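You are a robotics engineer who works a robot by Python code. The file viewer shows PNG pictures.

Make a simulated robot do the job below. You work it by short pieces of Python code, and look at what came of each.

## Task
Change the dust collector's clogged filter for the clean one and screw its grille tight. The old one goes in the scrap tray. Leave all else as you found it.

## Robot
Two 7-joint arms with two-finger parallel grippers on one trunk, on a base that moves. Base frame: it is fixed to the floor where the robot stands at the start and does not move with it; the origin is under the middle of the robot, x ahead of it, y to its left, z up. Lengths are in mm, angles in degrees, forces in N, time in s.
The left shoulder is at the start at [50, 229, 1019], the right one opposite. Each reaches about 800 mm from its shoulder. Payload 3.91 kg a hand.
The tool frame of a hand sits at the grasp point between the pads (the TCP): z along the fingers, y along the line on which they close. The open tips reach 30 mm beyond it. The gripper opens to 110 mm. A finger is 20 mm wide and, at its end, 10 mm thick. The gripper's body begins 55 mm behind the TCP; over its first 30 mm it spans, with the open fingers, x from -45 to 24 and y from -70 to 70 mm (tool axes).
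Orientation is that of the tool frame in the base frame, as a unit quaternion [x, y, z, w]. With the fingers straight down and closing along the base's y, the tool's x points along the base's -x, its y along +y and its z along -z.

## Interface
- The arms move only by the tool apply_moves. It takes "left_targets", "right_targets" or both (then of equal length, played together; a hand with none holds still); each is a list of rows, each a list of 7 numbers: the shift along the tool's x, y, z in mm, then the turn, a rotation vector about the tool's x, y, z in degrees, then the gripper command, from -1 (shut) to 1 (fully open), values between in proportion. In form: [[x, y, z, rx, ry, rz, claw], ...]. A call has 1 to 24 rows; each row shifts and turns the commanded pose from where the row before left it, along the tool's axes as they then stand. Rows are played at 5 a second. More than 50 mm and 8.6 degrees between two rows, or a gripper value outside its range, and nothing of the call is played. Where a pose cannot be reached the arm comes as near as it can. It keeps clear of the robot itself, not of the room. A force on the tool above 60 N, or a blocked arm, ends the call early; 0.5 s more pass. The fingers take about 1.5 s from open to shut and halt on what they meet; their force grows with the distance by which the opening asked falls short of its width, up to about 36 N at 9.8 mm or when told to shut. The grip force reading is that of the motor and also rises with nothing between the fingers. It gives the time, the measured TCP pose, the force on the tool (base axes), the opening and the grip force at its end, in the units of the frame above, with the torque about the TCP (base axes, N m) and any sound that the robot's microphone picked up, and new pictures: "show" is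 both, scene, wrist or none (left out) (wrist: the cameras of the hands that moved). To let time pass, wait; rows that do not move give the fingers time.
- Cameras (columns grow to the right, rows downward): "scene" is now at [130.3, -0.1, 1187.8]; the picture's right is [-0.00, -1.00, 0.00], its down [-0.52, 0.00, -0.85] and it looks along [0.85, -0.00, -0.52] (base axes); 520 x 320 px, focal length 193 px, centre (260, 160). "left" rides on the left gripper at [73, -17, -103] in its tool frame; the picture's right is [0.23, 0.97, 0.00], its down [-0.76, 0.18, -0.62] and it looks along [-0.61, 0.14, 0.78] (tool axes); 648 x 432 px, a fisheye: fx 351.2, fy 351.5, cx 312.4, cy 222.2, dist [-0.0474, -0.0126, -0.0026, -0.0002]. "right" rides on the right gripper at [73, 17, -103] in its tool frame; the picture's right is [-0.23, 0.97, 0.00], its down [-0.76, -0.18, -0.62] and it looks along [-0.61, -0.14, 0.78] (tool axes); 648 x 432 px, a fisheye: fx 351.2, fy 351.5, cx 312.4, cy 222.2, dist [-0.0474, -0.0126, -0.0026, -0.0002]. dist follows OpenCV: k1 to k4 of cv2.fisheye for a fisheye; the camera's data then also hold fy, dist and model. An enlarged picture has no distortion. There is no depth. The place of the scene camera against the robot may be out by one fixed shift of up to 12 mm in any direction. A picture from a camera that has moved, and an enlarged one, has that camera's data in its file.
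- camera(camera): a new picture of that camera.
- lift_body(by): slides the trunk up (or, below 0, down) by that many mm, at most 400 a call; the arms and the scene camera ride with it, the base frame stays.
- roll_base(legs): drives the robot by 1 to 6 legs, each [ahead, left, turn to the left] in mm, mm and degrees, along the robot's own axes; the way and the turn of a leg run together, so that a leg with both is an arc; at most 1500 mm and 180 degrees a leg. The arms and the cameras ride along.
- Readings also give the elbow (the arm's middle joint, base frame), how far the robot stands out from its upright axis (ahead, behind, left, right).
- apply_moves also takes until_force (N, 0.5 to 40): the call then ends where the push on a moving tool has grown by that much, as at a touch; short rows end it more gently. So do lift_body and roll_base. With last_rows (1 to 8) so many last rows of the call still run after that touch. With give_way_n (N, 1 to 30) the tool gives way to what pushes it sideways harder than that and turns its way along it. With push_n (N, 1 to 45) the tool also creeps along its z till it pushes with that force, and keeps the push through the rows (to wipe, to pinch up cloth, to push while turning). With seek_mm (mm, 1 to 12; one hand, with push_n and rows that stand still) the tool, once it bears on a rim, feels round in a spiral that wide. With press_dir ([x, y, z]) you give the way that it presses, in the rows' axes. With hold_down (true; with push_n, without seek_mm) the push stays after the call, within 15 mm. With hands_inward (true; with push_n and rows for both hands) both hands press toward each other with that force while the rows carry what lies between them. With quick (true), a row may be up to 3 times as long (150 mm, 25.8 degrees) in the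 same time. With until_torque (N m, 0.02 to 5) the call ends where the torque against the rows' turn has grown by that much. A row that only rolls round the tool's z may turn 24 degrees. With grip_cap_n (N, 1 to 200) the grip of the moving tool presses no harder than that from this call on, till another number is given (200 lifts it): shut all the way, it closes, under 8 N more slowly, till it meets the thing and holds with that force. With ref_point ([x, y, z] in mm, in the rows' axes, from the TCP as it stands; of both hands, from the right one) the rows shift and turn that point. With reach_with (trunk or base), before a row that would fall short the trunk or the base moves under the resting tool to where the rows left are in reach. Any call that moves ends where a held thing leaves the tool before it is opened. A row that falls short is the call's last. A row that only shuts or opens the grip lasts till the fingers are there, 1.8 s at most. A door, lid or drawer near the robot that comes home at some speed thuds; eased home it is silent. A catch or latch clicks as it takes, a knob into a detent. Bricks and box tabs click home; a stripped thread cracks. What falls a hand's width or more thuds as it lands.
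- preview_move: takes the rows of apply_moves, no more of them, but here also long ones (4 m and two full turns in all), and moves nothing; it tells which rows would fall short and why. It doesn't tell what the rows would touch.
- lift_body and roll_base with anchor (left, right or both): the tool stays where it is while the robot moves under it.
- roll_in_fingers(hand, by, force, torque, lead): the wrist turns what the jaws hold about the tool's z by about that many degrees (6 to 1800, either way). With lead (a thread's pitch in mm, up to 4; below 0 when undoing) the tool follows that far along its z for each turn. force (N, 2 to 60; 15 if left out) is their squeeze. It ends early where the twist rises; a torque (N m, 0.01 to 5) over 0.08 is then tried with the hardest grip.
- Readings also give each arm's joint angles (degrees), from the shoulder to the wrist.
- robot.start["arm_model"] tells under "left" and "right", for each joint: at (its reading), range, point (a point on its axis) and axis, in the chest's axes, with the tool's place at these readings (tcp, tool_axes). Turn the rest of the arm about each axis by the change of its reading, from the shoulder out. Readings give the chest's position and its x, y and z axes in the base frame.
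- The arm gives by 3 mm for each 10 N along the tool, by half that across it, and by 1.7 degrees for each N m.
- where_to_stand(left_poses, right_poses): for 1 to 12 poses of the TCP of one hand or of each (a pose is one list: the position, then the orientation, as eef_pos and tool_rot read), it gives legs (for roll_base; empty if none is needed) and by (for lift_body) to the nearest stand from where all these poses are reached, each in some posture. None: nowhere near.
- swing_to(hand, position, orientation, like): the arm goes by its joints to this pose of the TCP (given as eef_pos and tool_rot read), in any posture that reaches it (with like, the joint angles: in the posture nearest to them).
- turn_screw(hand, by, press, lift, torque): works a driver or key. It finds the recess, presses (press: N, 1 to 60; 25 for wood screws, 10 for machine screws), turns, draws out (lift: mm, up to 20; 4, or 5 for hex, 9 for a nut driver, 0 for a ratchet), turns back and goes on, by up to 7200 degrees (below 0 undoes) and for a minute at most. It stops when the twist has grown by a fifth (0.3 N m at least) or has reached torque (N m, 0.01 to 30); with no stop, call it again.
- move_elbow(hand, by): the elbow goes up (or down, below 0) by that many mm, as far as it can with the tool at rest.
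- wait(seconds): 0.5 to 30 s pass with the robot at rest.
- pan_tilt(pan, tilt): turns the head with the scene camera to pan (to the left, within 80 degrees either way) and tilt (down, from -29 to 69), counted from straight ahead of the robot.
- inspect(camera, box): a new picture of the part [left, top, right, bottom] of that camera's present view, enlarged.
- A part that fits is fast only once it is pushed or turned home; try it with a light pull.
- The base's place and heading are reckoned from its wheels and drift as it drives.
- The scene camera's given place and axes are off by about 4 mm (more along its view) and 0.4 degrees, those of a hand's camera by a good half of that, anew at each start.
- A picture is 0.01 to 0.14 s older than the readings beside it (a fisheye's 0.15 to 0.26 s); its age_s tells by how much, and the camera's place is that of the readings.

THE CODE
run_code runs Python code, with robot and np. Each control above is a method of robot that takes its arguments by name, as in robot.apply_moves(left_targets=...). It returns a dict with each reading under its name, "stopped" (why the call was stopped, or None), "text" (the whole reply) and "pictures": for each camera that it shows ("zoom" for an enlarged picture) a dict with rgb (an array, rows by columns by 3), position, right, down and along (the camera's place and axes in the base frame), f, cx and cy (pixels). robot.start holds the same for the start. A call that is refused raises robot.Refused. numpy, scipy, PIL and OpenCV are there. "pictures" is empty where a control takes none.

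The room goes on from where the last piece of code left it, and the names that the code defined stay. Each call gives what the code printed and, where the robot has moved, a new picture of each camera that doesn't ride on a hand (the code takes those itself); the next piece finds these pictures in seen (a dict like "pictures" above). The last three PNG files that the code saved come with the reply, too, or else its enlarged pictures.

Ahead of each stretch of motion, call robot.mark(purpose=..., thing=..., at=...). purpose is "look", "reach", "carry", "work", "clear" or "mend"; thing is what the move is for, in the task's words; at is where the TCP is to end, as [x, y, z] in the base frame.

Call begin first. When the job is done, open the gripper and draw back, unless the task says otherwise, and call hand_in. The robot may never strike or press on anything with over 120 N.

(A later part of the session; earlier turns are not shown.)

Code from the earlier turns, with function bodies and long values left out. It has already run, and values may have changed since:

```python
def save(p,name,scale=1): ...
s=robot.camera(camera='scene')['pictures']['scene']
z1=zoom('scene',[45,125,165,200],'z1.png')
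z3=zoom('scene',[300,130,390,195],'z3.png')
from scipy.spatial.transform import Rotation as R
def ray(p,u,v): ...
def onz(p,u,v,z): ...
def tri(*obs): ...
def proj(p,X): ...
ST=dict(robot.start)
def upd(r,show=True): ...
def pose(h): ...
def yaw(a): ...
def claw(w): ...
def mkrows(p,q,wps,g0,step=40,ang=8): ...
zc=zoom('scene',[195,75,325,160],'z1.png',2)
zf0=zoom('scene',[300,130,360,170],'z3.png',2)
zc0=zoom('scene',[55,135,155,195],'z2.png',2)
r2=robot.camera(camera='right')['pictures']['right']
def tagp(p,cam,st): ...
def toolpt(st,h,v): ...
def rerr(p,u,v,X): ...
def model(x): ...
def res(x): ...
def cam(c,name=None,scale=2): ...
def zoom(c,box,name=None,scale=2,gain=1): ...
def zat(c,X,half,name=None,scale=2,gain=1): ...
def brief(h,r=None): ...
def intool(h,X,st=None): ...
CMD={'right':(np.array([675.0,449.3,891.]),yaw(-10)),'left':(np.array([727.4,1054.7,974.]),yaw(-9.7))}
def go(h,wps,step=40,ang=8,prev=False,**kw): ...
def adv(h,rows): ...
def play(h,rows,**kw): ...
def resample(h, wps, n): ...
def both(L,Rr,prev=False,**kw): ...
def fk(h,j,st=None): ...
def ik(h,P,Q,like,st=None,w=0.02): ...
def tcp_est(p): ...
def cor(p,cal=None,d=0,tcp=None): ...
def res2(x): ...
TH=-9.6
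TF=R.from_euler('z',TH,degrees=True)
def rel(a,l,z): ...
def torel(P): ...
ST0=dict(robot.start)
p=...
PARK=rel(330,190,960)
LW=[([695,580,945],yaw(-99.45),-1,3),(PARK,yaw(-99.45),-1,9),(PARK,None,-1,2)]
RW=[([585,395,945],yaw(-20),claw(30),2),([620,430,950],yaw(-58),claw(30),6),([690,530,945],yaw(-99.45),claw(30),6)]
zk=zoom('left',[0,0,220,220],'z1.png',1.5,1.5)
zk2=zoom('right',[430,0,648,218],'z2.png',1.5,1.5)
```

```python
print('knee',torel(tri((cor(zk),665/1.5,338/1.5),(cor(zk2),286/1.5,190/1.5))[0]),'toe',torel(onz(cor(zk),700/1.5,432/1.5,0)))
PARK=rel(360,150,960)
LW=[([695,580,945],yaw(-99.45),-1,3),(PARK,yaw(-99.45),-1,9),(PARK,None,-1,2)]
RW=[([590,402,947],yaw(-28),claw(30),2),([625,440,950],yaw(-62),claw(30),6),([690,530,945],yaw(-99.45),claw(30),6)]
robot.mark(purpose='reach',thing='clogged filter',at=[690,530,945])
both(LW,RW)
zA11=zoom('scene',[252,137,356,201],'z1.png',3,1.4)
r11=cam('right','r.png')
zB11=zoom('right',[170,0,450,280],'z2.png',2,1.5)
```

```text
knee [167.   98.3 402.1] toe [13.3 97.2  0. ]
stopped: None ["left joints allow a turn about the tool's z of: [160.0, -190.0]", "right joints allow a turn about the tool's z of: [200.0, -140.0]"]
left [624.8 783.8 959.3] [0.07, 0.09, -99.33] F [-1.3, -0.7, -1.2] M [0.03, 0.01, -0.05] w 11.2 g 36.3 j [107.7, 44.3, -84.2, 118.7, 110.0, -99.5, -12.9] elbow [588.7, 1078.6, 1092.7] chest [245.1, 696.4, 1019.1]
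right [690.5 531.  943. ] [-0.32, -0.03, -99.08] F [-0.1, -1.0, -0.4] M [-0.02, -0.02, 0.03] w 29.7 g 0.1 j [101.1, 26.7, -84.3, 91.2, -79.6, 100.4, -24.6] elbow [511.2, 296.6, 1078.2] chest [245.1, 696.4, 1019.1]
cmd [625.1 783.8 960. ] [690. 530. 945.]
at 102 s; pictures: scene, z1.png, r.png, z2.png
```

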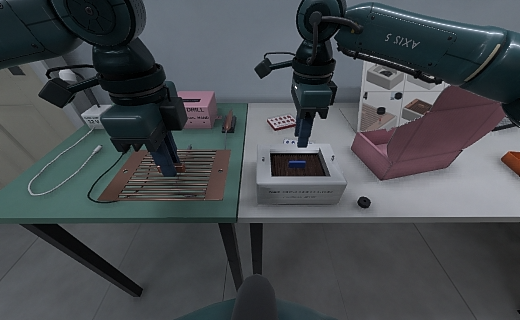

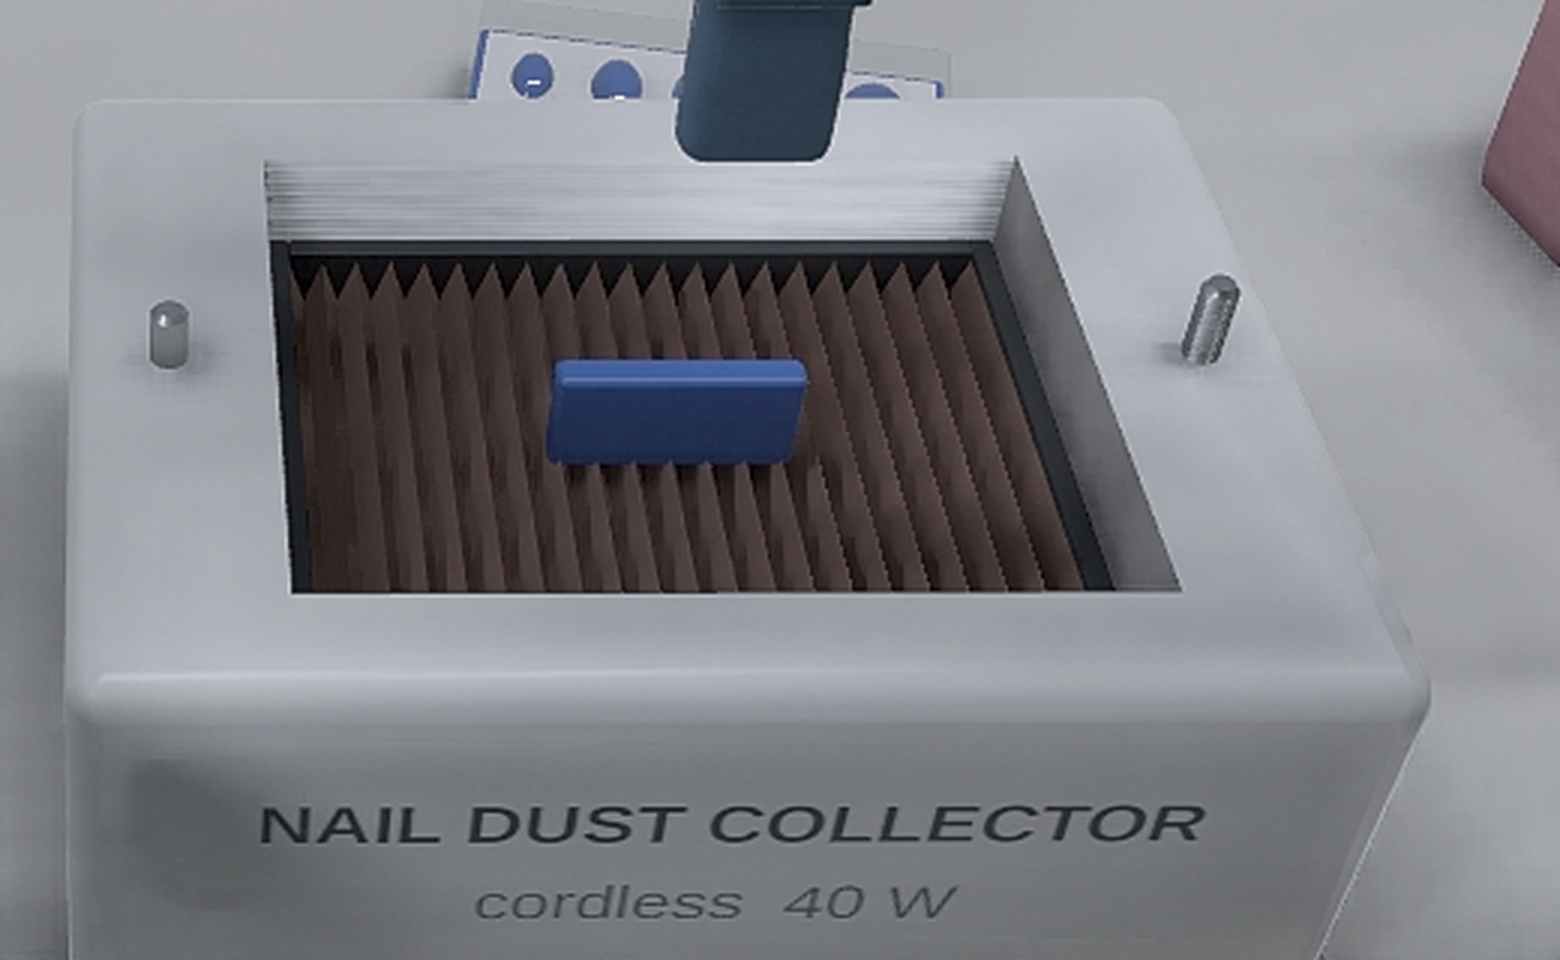

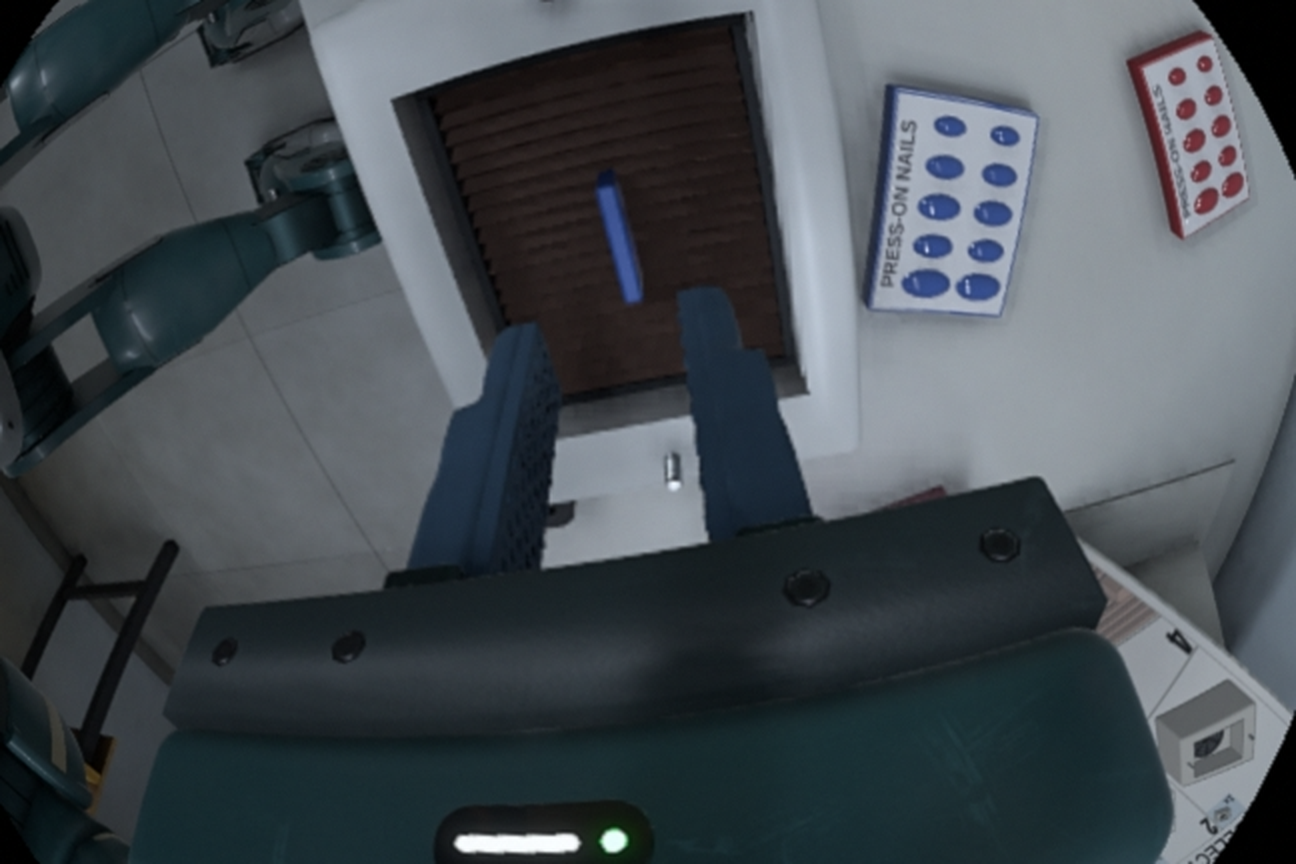

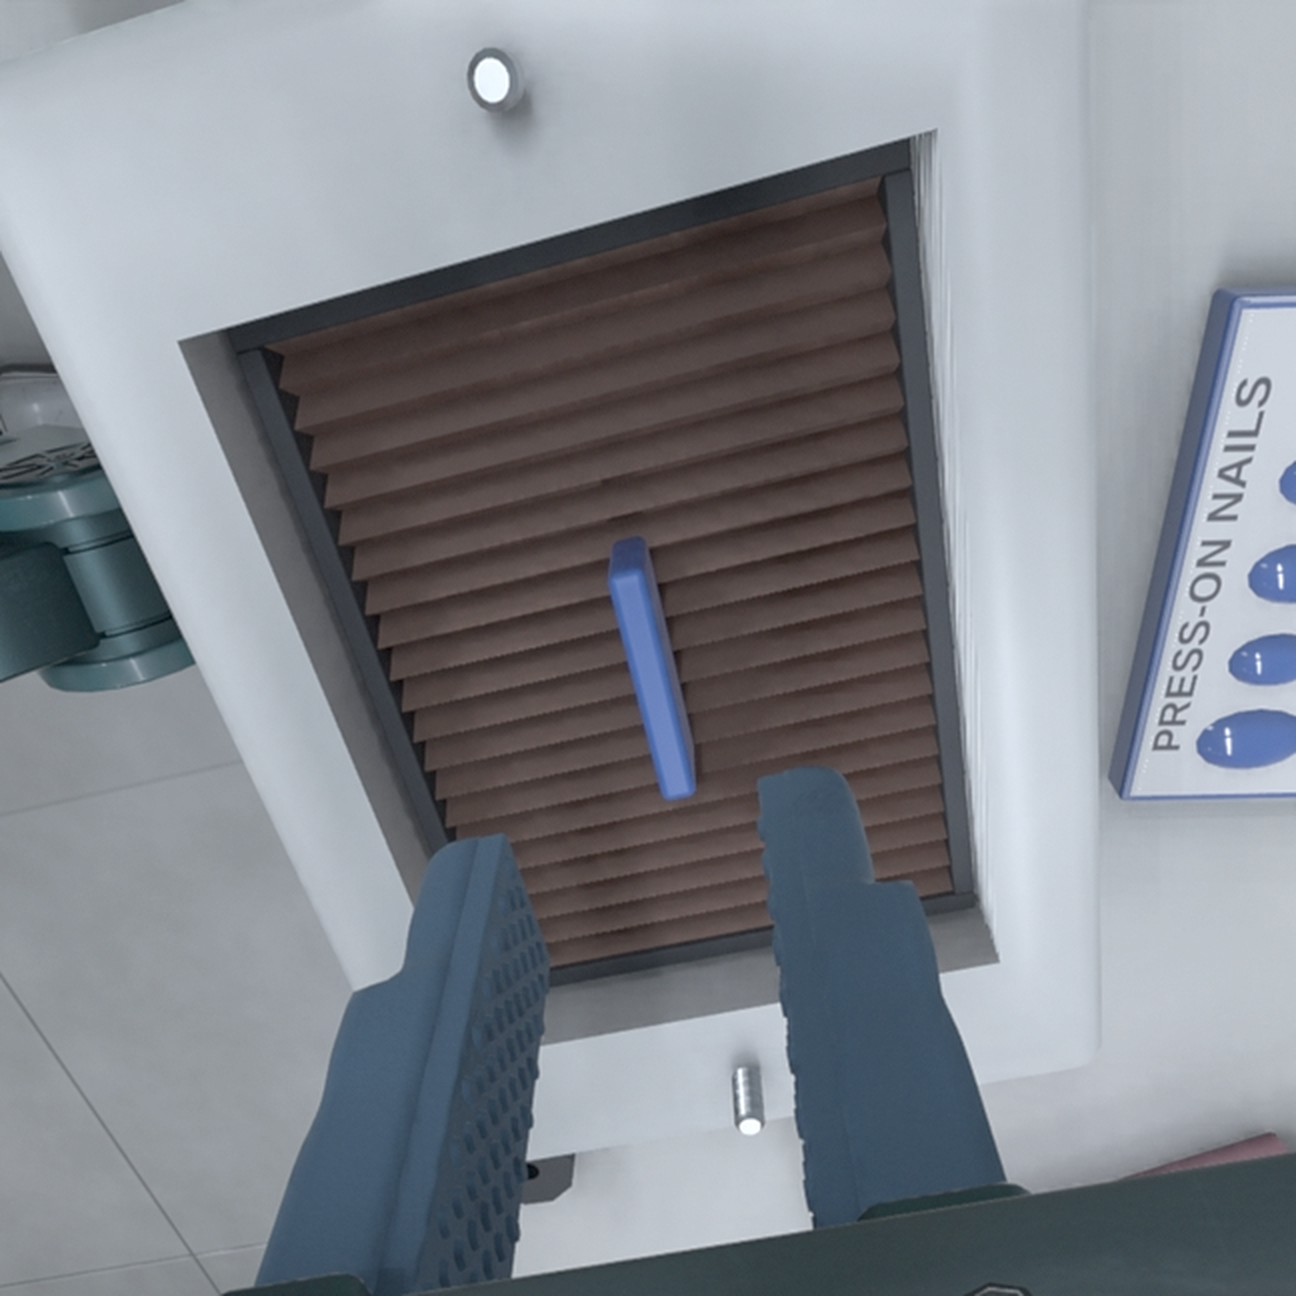

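```python
pA=dict(pFL=(292,594),pFR=(1182,592),pBR=(1017,157),pBL=(264,160),pin=(170,310),stud=(1222,283),fBR=(991,240),tab=(681,369),tabL=(556,369),tabR=(806,369))
pB=dict(pFL=(177,341),pBR=(999,961),pBL=(937,129),pin=(491,79),stud=(750,1126),fBR=(976,906),tabL=(629,570),tabR=(680,798))
a=cor(zA11);b=cor(zB11,tcp=[690.2,530.3,944.5])
for k in pB: print(k,*tri((a,pA[k][0]/3-.3,pA[k][1]/3-.3),(b,pB[k][0]/2-.3,pB[k][1]/2-.3)))
for k in ('pFL','pFR','pBR','pBL'): print(k,TF.inv().apply(onz(a,pA[k][0]/3-.3,pA[k][1]/3-.3,855.8)-[690,530,0]))
for z in (834,836,838): print(z,proj(a,np.array([690,530,z])+TF.apply([-2.5,0,0]))*3)
print(tcp_est(zB11))
```

```text
pFL [649.9 601.4 855.7] [0.5, 0.5]
pBR [730.7 457.3 855.2] [0.5, 0.5]
pBL [752.2 584.4 854.2] [0.5, 0.5]
pin [703.7 609.8 865.2] [0.4, 0.4]
stud [677.2 449.3 870.6] [0.6, 0.6]
fBR [730.2 458.6 837.3] [0.5, 0.5]
tabL [694.5 548.8 852.1] [0.6, 0.6]
tabR [687.4 510.  852.6] [0.5, 0.5]
pFL [-51.6  64.3 855.8]
pFR [-51.2 -64.3 855.8]
pBR [ 51.  -64.  855.8]
pBL [ 50.2  64.6 855.8]
834 [669.6 465.4]
836 [671.2 456.5]
838 [672.7 447.6]
[690.8 531.3 943.3]
at 102 s; pictures: none, as the robot has not moved
```

```python
robot.mark(purpose='reach',thing='clogged filter',at=[690.5,529.6,870])
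play('right',resample('right',[([690.5,529.6,890],None,claw(24),4),([690.5,529.6,876],None,claw(24),2),([690.5,529.6,870.5],None,claw(24),2)],8))
zB12=zoom('right',[230,90,400,260],'z2.png',1.5,1.5)
zA12=zat('scene',[690,530,848],28,'z1.png',2,1.5)
```

```text
stopped: None ["right joints allow a turn about the tool's z of: [220.0, -140.0]"]
right [690.2 529.2 870.5] [-0.32, -0.03, -99.08] F [-0.2, -0.5, -0.5] M [0.01, -0.04, 0.0] w 23.7 g 0.0 j [95.3, 28.2, -89.5, 94.8, -84.9, 92.7, -23.8] elbow [510.8, 290.0, 1047.0] chest [245.0, 698.6, 1018.2]
 cmd [690.5 529.6 870.5]
at 104 s; pictures: scene, z2.png, z1.png
```

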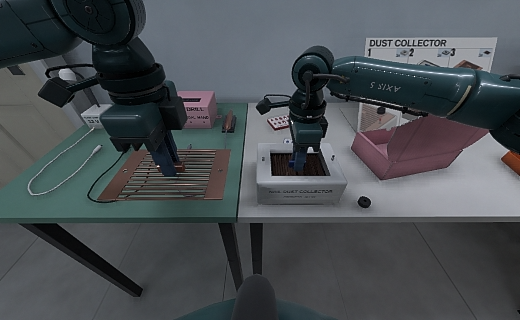

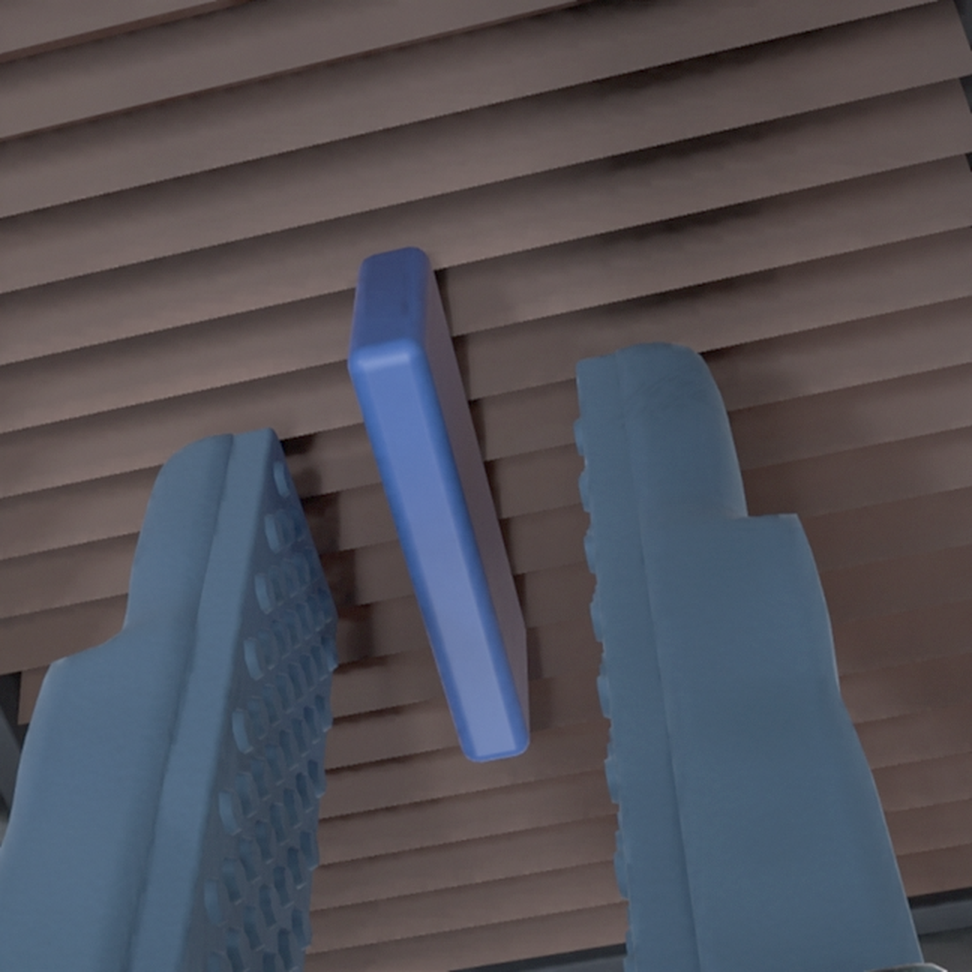

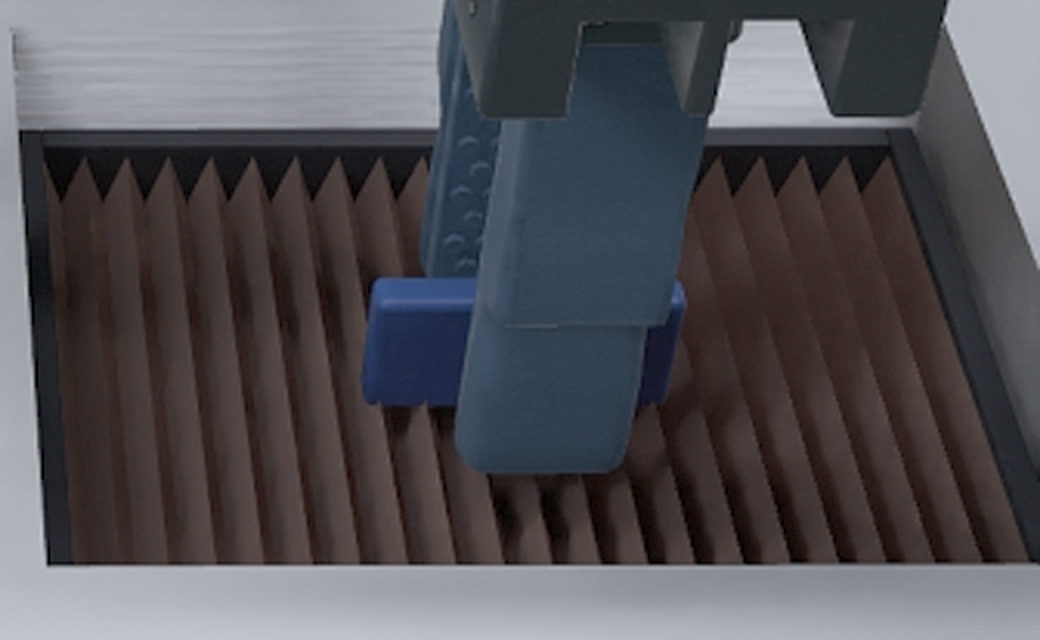

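```python
play('right',[[0,0,0,0,0,0,-1],[0,0,0,0,0,0,-1]])
FR_=(CMD['right'][0].copy(),CMD['right'][1]);STF=dict(ST)
refF=zoom('right',[230,90,400,260]);refFw=cam('right');refFS=zoom('scene',[252,137,356,201])
robot.mark(purpose='carry',thing='clogged filter',at=[690.5,529.6,915])
p=CMD['right'][0]
r_=go('right',[(p+[0,0,45],None)],step=5,until_force=10)
refF2w=cam('right','r.png');refF2=zoom('right',[130,0,500,280],'z2.png',1.5,1.5);refFS2=zoom('scene',[252,132,356,196],'z1.png',3,1.4)
```

```text
stopped: None ["right joints allow a turn about the tool's z of: [220.0, -140.0]"]
right [690.2 529.1 870.4] [-0.16, -0.01, -99.17] F [-0.8, 0.0, 0.5] M [0.03, -0.02, -0.02] w 4.6 g 35.9 j [95.3, 28.2, -89.5, 94.7, -84.9, 92.7, -23.8] elbow [510.8, 290.0, 1047.0] chest [245.0, 698.6, 1018.2]
 cmd [690.5 529.6 870.5]
stopped: None ["right joints allow a turn about the tool's z of: [200.0, -140.0]"]
right [690.3 532.2 915. ] [-0.09, 0.07, -99.08] F [0.6, 0.0, -0.7] M [-0.02, -0.03, 0.03] w 4.6 g 36.3 j [99.3, 27.4, -86.7, 93.1, -81.2, 97.2, -24.1] elbow [509.4, 293.2, 1065.4] chest [245.0, 698.6, 1018.2]
 cmd [690.5 529.6 915.5]
at 107 s; pictures: scene, r.png, z2.png, z1.png
```

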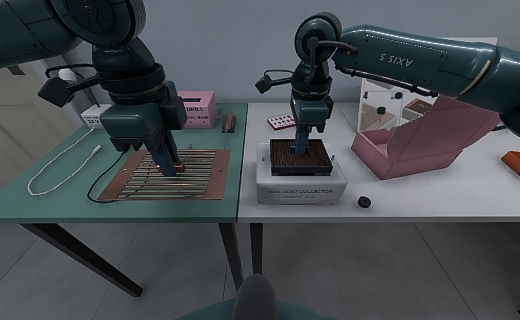

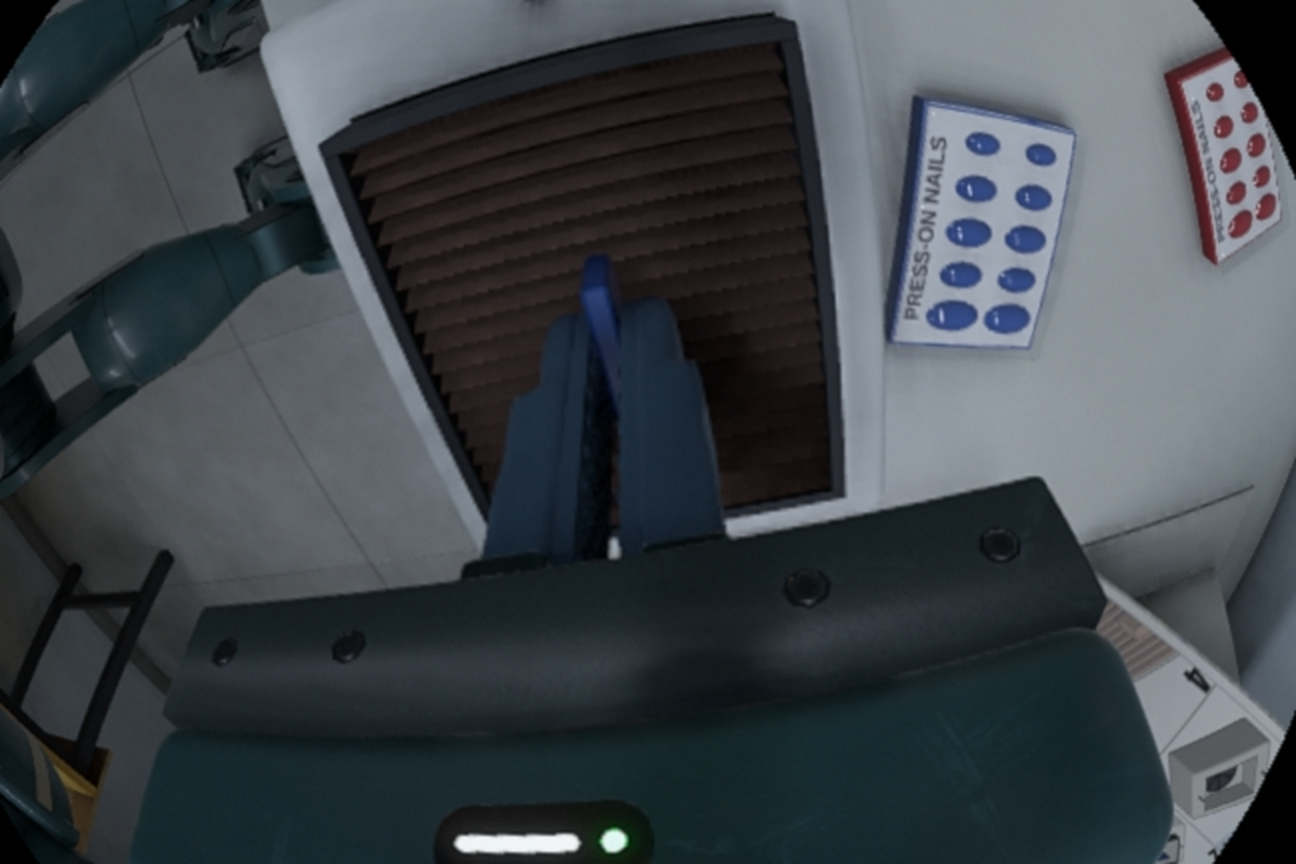

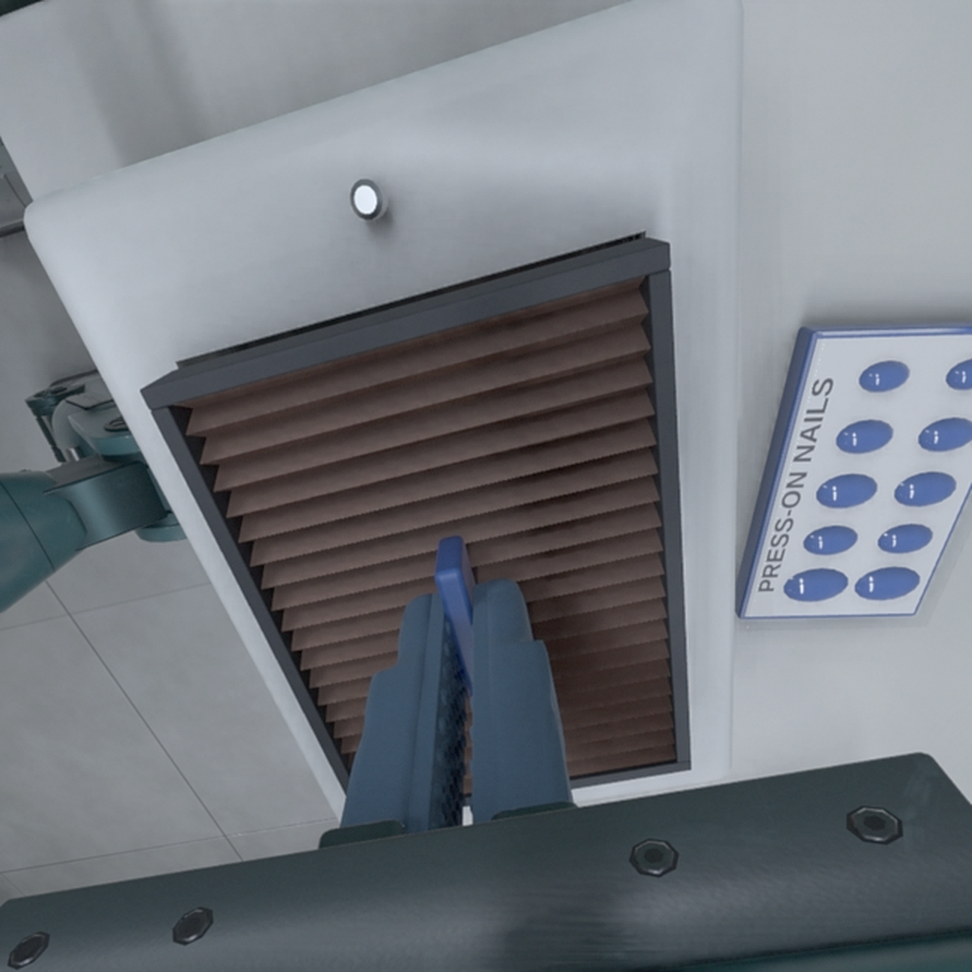

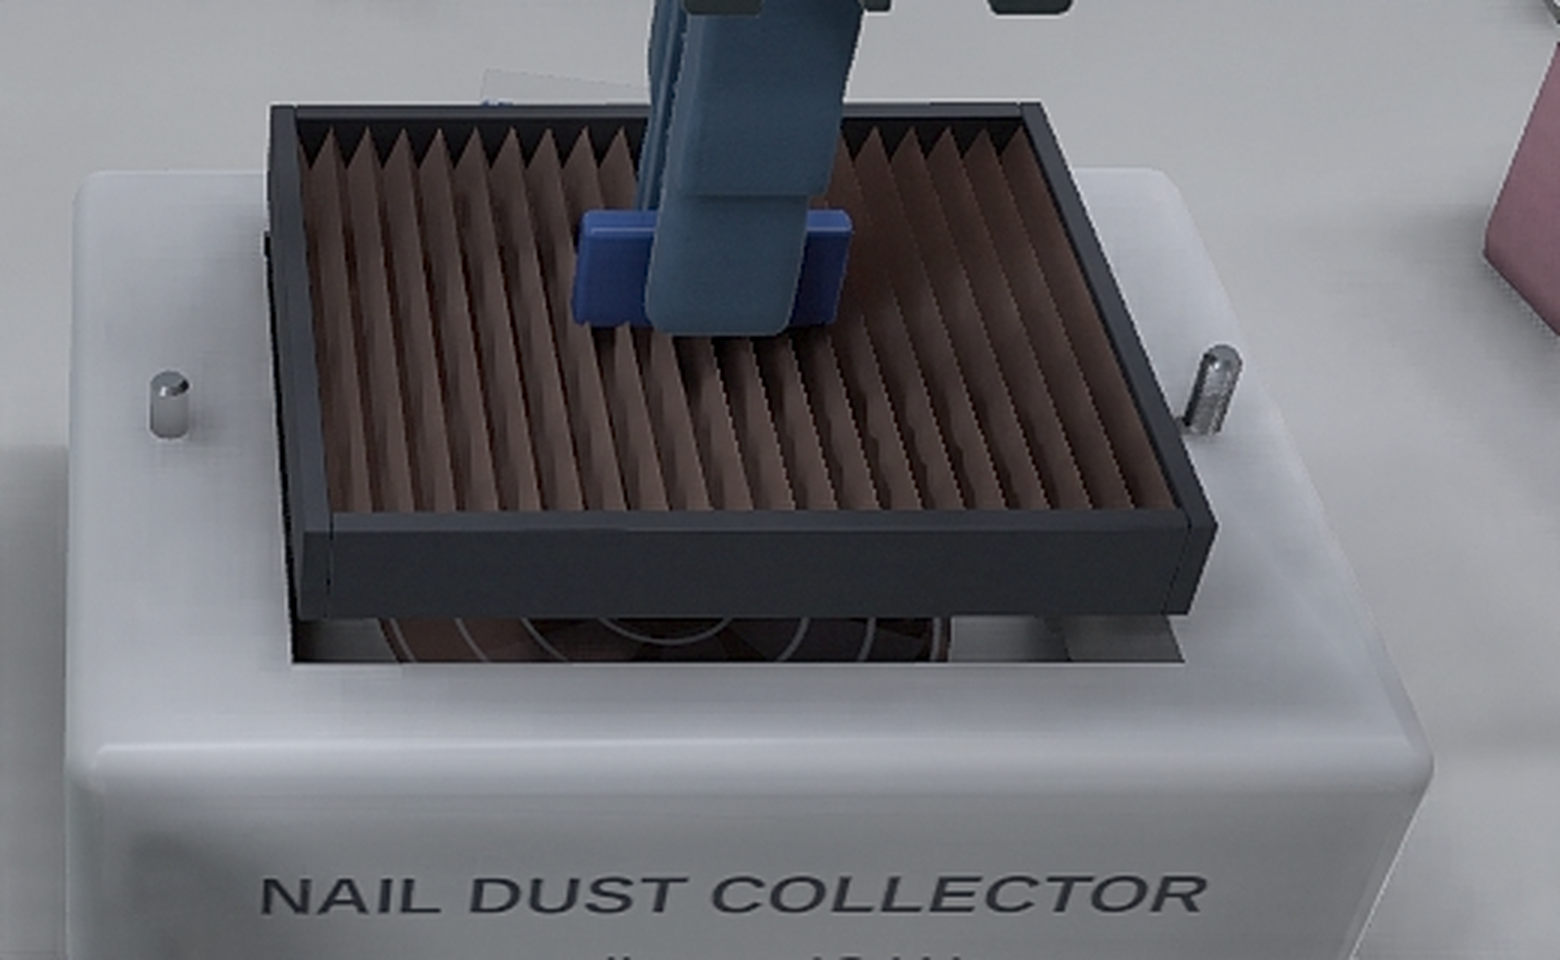

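```python
HOME=np.array(ST['robot x, y, heading'])
def leg(du,dv,th):
    t=np.radians(th);k=1 if abs(t)<1e-6 else (t/2)/np.sin(t/2)
    v=R.from_euler('z',-t/2).apply([du,dv,0])*k;return [float(v[0]),float(v[1]),th]
print('check earlier leg',leg(244.9,694.4,-9.8))
L1=leg(70,-660,30);print(L1)
lid=np.array([torel(np.array(a)+(np.array(b)-np.array(a))*t)[:2] for a,b in[((650,345,0),(640,280,0)),((640,280,0),(650,100,0)),((650,100,0),(665,45,0))] for t in np.linspace(0,1,12)])
def rect(c,a,b): return np.array([[c[0]+x,c[1]+y,0] for x in np.linspace(-a,a,7) for y in np.linspace(-b,b,9)])
def sweep(L,pts):
    pos=np.zeros(3);m=[]
    for i in range(51):
        F=R.from_euler('z',L[2]*i/50,degrees=True);P=(F.apply(pts)+pos)[:,:2]
        m.append(np.linalg.norm(P[:,None]-lid[None],axis=2).min());pos=pos+F.apply([L[0]/50,L[1]/50,0])
    return round(min(m)),int(np.argmin(m))
for c in[(300,-200),(320,-200),(300,-240),(330,-160)]: print(c,sweep(L1,rect((c[0],c[1]+20),72,85)))
print('left',sweep(L1,rect((360,150),72,95)))
st=dict(ST);h=HOME[2]+30;st['chest position']=rel(70,-660,1019);st['chest axes']=R.from_euler('z',h,degrees=True).as_matrix().T
jr=np.array(ST['right_joint angles'])
for P,a in[((865,-295,831),-83.7),((865,-295,900),-83.7),((580,-160,835),-105.8),((580,-160,900),-105.8)]:
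    j,e=ik('right',np.array(P,float),yaw(a),jr,st);print(j,round(e,2),fk('right',j,st)[2][3])
CARRY=rel(300,-200,955)
go('right',[([680,528,945],None),(CARRY,None)],prev=True)
```

```text
check earlier leg [184.91677856354008, 713.6503837528627, -9.8]
[-104.3941927814589, -663.1780441394635, 30]
(300, -200) (66, 38)
(320, -200) (46, 38)
(300, -240) (66, 38)
(330, -160) (36, 37)
left (56, 45)
[ 91.8  62.8 -92.7  58.5 -88.7  89.5 -80.4] 0.01 [ 571.1 -358.  1023.1]
[ 99.7  61.5 -91.5  56.4 -90.   98.4 -81.1] 0.02 [ 573.4 -353.3 1046.3]
[ 93.6  86.9 -92.2 139.1 -88.8  90.8  -1.8] 0.01 [ 470.5 -439.9 1020.5]
[101.6  85.2 -84.7 137.  -76.9 100.7  -0.8] 0.01 [ 477.3 -436.1 1030. ]
6 every row is in reach
at 107 s; pictures: scene
```

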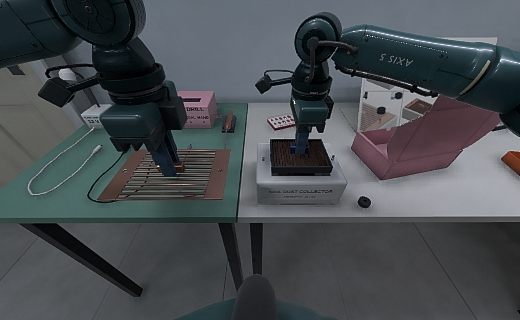

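```python
L1=leg(70,-745,30);print(L1,sweep(L1,rect((300,-180),72,85)),sweep(L1,rect((360,150),72,95)),sweep(L1,rect((190,-500),70,70)))
robot.mark(purpose='carry',thing='clogged filter',at=[580,-160,835])
play('right',resample('right',[([688,529,937],None,-1,2),([640,516,952],None,-1,2),(CARRY,None,-1,4)],8))
refE=zoom('scene',[252,137,356,201],'z1.png',2,1.4);refEw=cam('scene')
def drive(L):
    x,y,h=ST['robot x, y, heading'];F0=R.from_euler('z',h,degrees=True);o0=np.array([x,y,0])
    r=upd(robot.roll_base(legs=L),False)
    x,y,h=ST['robot x, y, heading'];F1=R.from_euler('z',h,degrees=True);o1=np.array([x,y,0]);D=F1*F0.inv()
    for k in CMD: CMD[k]=(D.apply(CMD[k][0]-o0)+o1,D*CMD[k][1])
    print(ST['robot x, y, heading']);brief('left',r);brief('right');print('cmd',CMD['left'][0],CMD['right'][0]);return r
assert min(sweep(L1,rect((300,-180),72,85))[0],sweep(L1,rect((360,150),72,95))[0])>40
drive([L1])
s13=cam('scene','s.png',2.5);r13=cam('right','r.png')
```

```text
[-126.64714074438659, -746.2271765552961, 30] (83, 10) (69, 38) (214, 0)
stopped: None ["right joints allow a turn about the tool's z of: [190.0, -160.0]"]
right [508.9 449.1 957.7] [-0.09, 0.07, -99.08] F [1.0, -0.3, -0.5] M [0.01, 0.0, -0.03] w 4.6 g 35.6 j [105.6, 58.1, -77.5, 132.1, -66.0, 103.0, -12.8] elbow [383.0, 186.0, 1070.8] chest [245.3, 699.1, 1019.7]
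 cmd [507.  448.9 955. ]
[190.2, -61.7, 19.8]
stopped: None []
left [478.3 200.1 958.3] [0.07, -0.09, -69.89] F [0.1, -0.1, -1.0] M [-0.03, 0.03, 0.04] w 11.2 g 36.0 j [107.7, 44.3, -84.2, 118.7, 110.0, -99.5, -12.9] elbow [305.1, 435.3, 1093.1] chest [191.1, -62.4, 1020.2]
right [ 541.8 -150.1  956.4] [-0.25, -0.04, -69.64] F [0.8, 1.9, -0.1] M [0.0, 0.01, 0.01] w 4.6 g 35.9 j [105.6, 58.1, -77.6, 132.1, -66.0, 103.0, -12.9] elbow [563.1, -437.8, 1071.7] chest [191.1, -62.4, 1020.2]
cmd [478.1 201.4 960. ] [ 540.2 -148.3  955. ]
at 116 s; pictures: scene, z1.png, s.png, r.png
```

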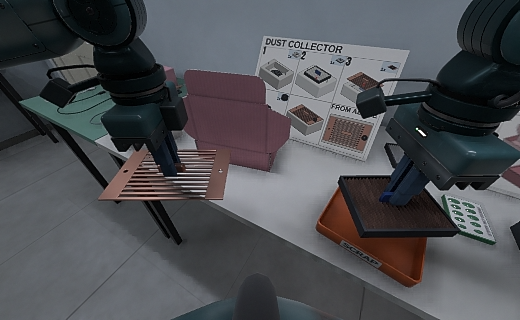

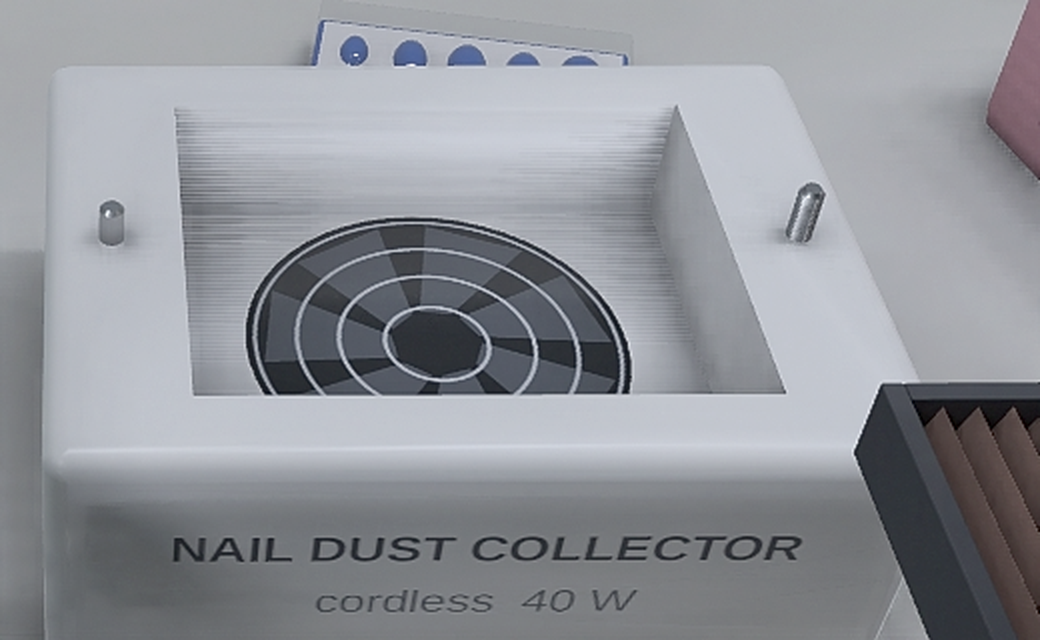

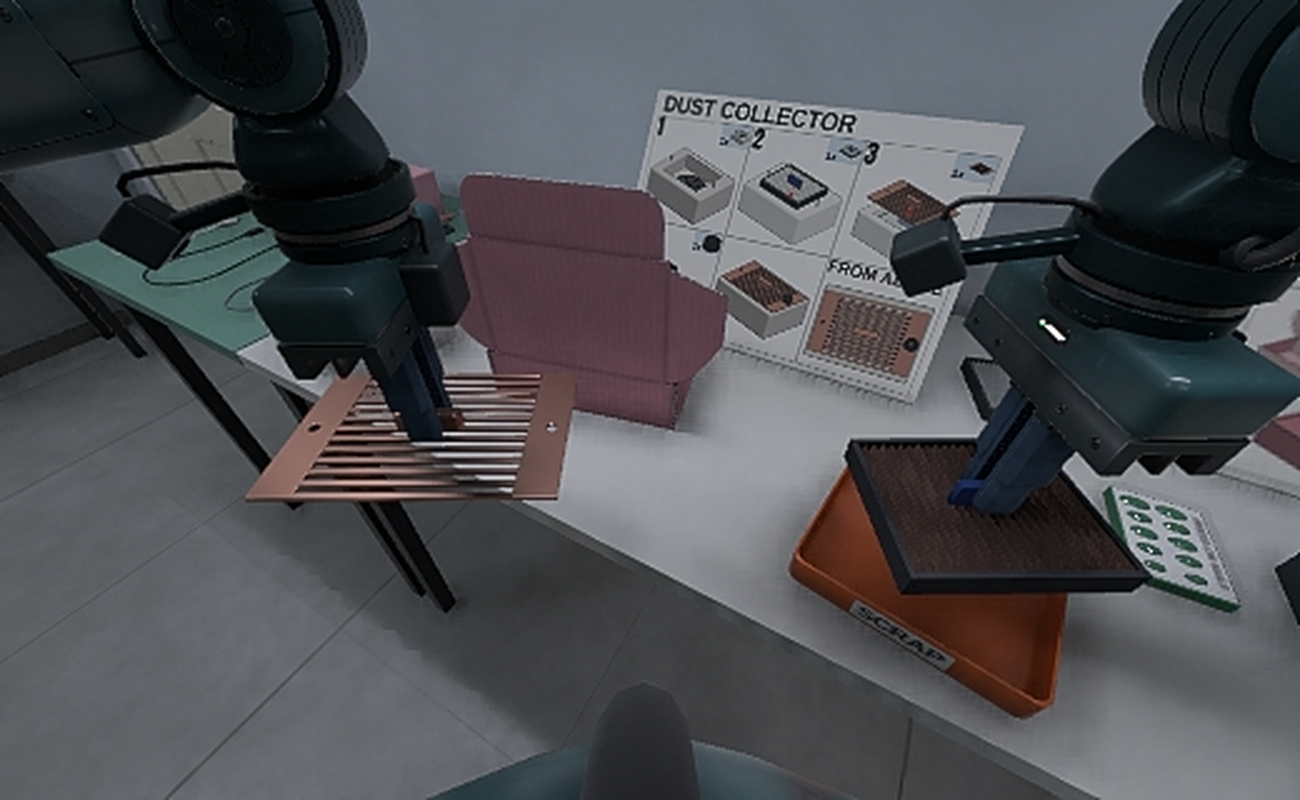

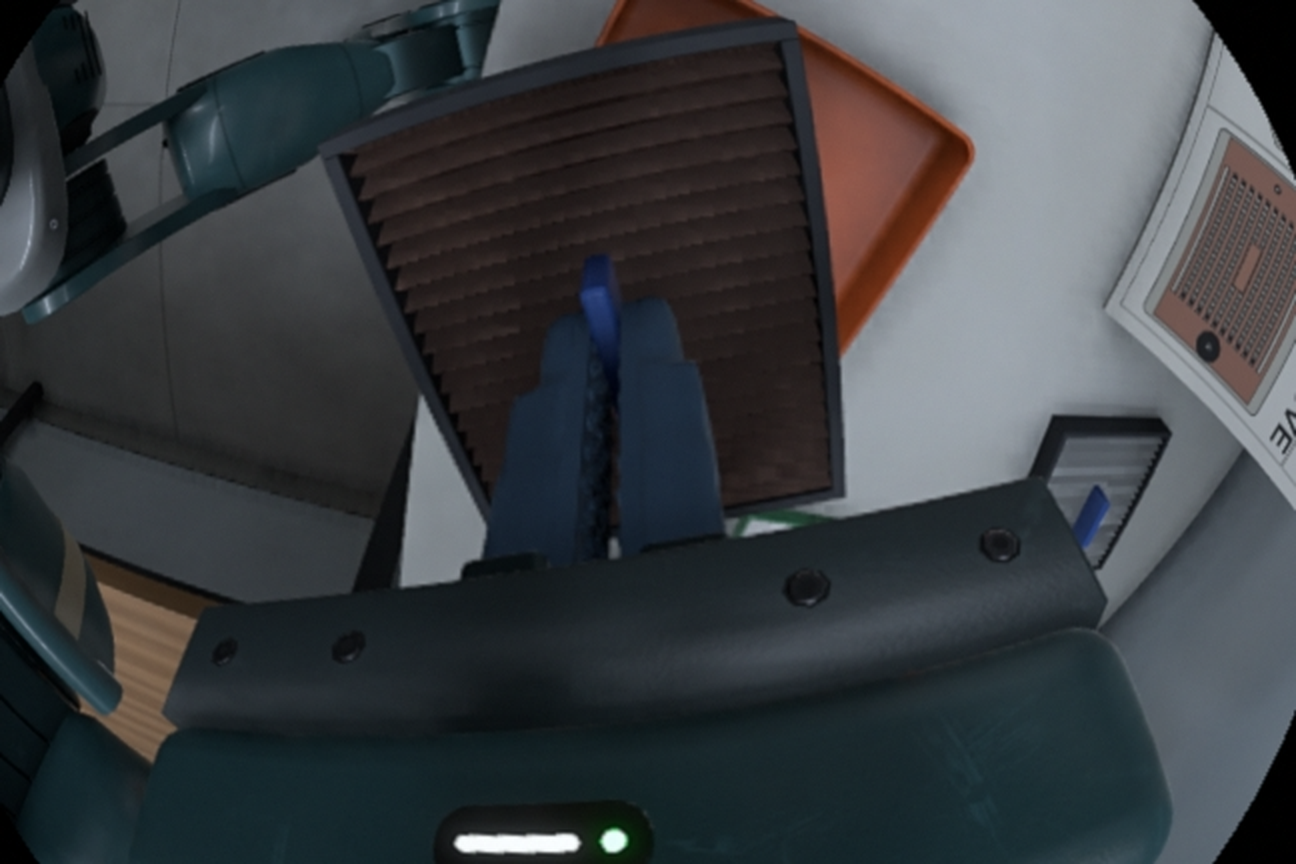

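```python
a=cor(s13);b=cor(r13)
print('start',[onz(cor(s),u/3,v/3,808) for u,v in[(843,592),(1048,635),(1042,535),(873,510)]])
print('now',[onz(a,u/2.5,v/2.5,808) for u,v in[(791,552),(1050,708),(1067,595),(846,468)]])
print('hand',[onz(b,u/2,v/2,808) for u,v in[(978,145),(800,27),(843,355),(597,43)]])
print('card',tri((a,914/2.5,402/2.5),(b,1105/2,309/2)),onz(a,914/2.5,402/2.5,780))
print('card top R',tri((a,1024/2.5,126/2.5),(cor(zc),884/2,58/2)))
print('filter BL',tri((a,964/2.5,358/2.5),(b,1171/2,432/2)))
```

```text
start [array([542.9, -60.2, 808. ]), array([ 489.3, -230.4,  808. ]), array([ 632., -280.,  808.]), array([ 679.3, -106.5,  808. ])]
now [array([546.7, -57.1, 808. ]), array([ 490.3, -227.8,  808. ]), array([ 580.7, -257.9,  808. ]), array([654.2, -94.2, 808. ])]
hand [array([ 680.1, -103.1,  808. ]), array([598., -76., 808.]), array([ 647.7, -210.1,  808. ]), array([528. , -94.5, 808. ])]
card (array([ 793.6, -163.3,  795.6]), [0.4, 0.4]) [ 814.4 -169.8  780. ]
card top R (array([1040.2, -213.1, 1027.6]), [0.3, 0.3])
filter BL (array([ 894.4, -223.6,  802.3]), [0.7, 0.7])
at 116 s; pictures: none, as the robot has not moved
```

```python
W=resample('right',[([586,-165,895],yaw(-106),-1,5),([588,-166,845],yaw(-108.4),-1,4)],9)
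print(robot.preview_move(right_targets=W)['text'])
robot.mark(purpose='carry',thing='clogged filter',at=[588,-166,833])
play('right',W)
r_=go('right',[([588,-166,823],None)],step=2.5,until_force=3)
s14=cam('scene','s.png',2.5);r14=cam('right','r.png')
```

```text
every row is in reach
stopped: None ["right joints allow a turn about the tool's z of: [150.0, -180.0]"]
right [ 590.  -168.9  848.5] [-0.32, -0.05, -108.07] F [-0.7, 0.1, -0.4] M [0.0, 0.01, 0.03] w 4.6 g 35.5 j [93.8, 64.6, -90.1, 130.3, -86.4, 91.4, 13.5] elbow [547.2, -462.6, 1027.2] chest [189.7, -61.9, 1019.1]
 cmd [ 588. -166.  845.]
stopped: stopped in row 7 (right hand): the force on the tool changed by as much as was asked; the commanded pose now lies on the row's line, as far along as the tool got ["right joints allow a turn about the tool's z of: [150.0, -180.0]", "stopped in row 7 (right hand): the force on the tool changed by as much as was asked; the commanded pose now lies on the row's line, as far along as the tool got"]
right [ 590.4 -167.8  834.8] [-0.16, -0.03, -108.07] F [-1.3, 0.2, -0.6] M [0.03, -0.06, -0.03] w 4.6 g 35.9 j [91.9, 64.7, -91.0, 130.5, -88.6, 90.0, 13.5] elbow [546.3, -463.8, 1021.9] chest [189.6, -61.9, 1019.0]
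 cmd [ 590.4 -167.8  834.8]
at 120 s; pictures: scene, s.png, r.png
```

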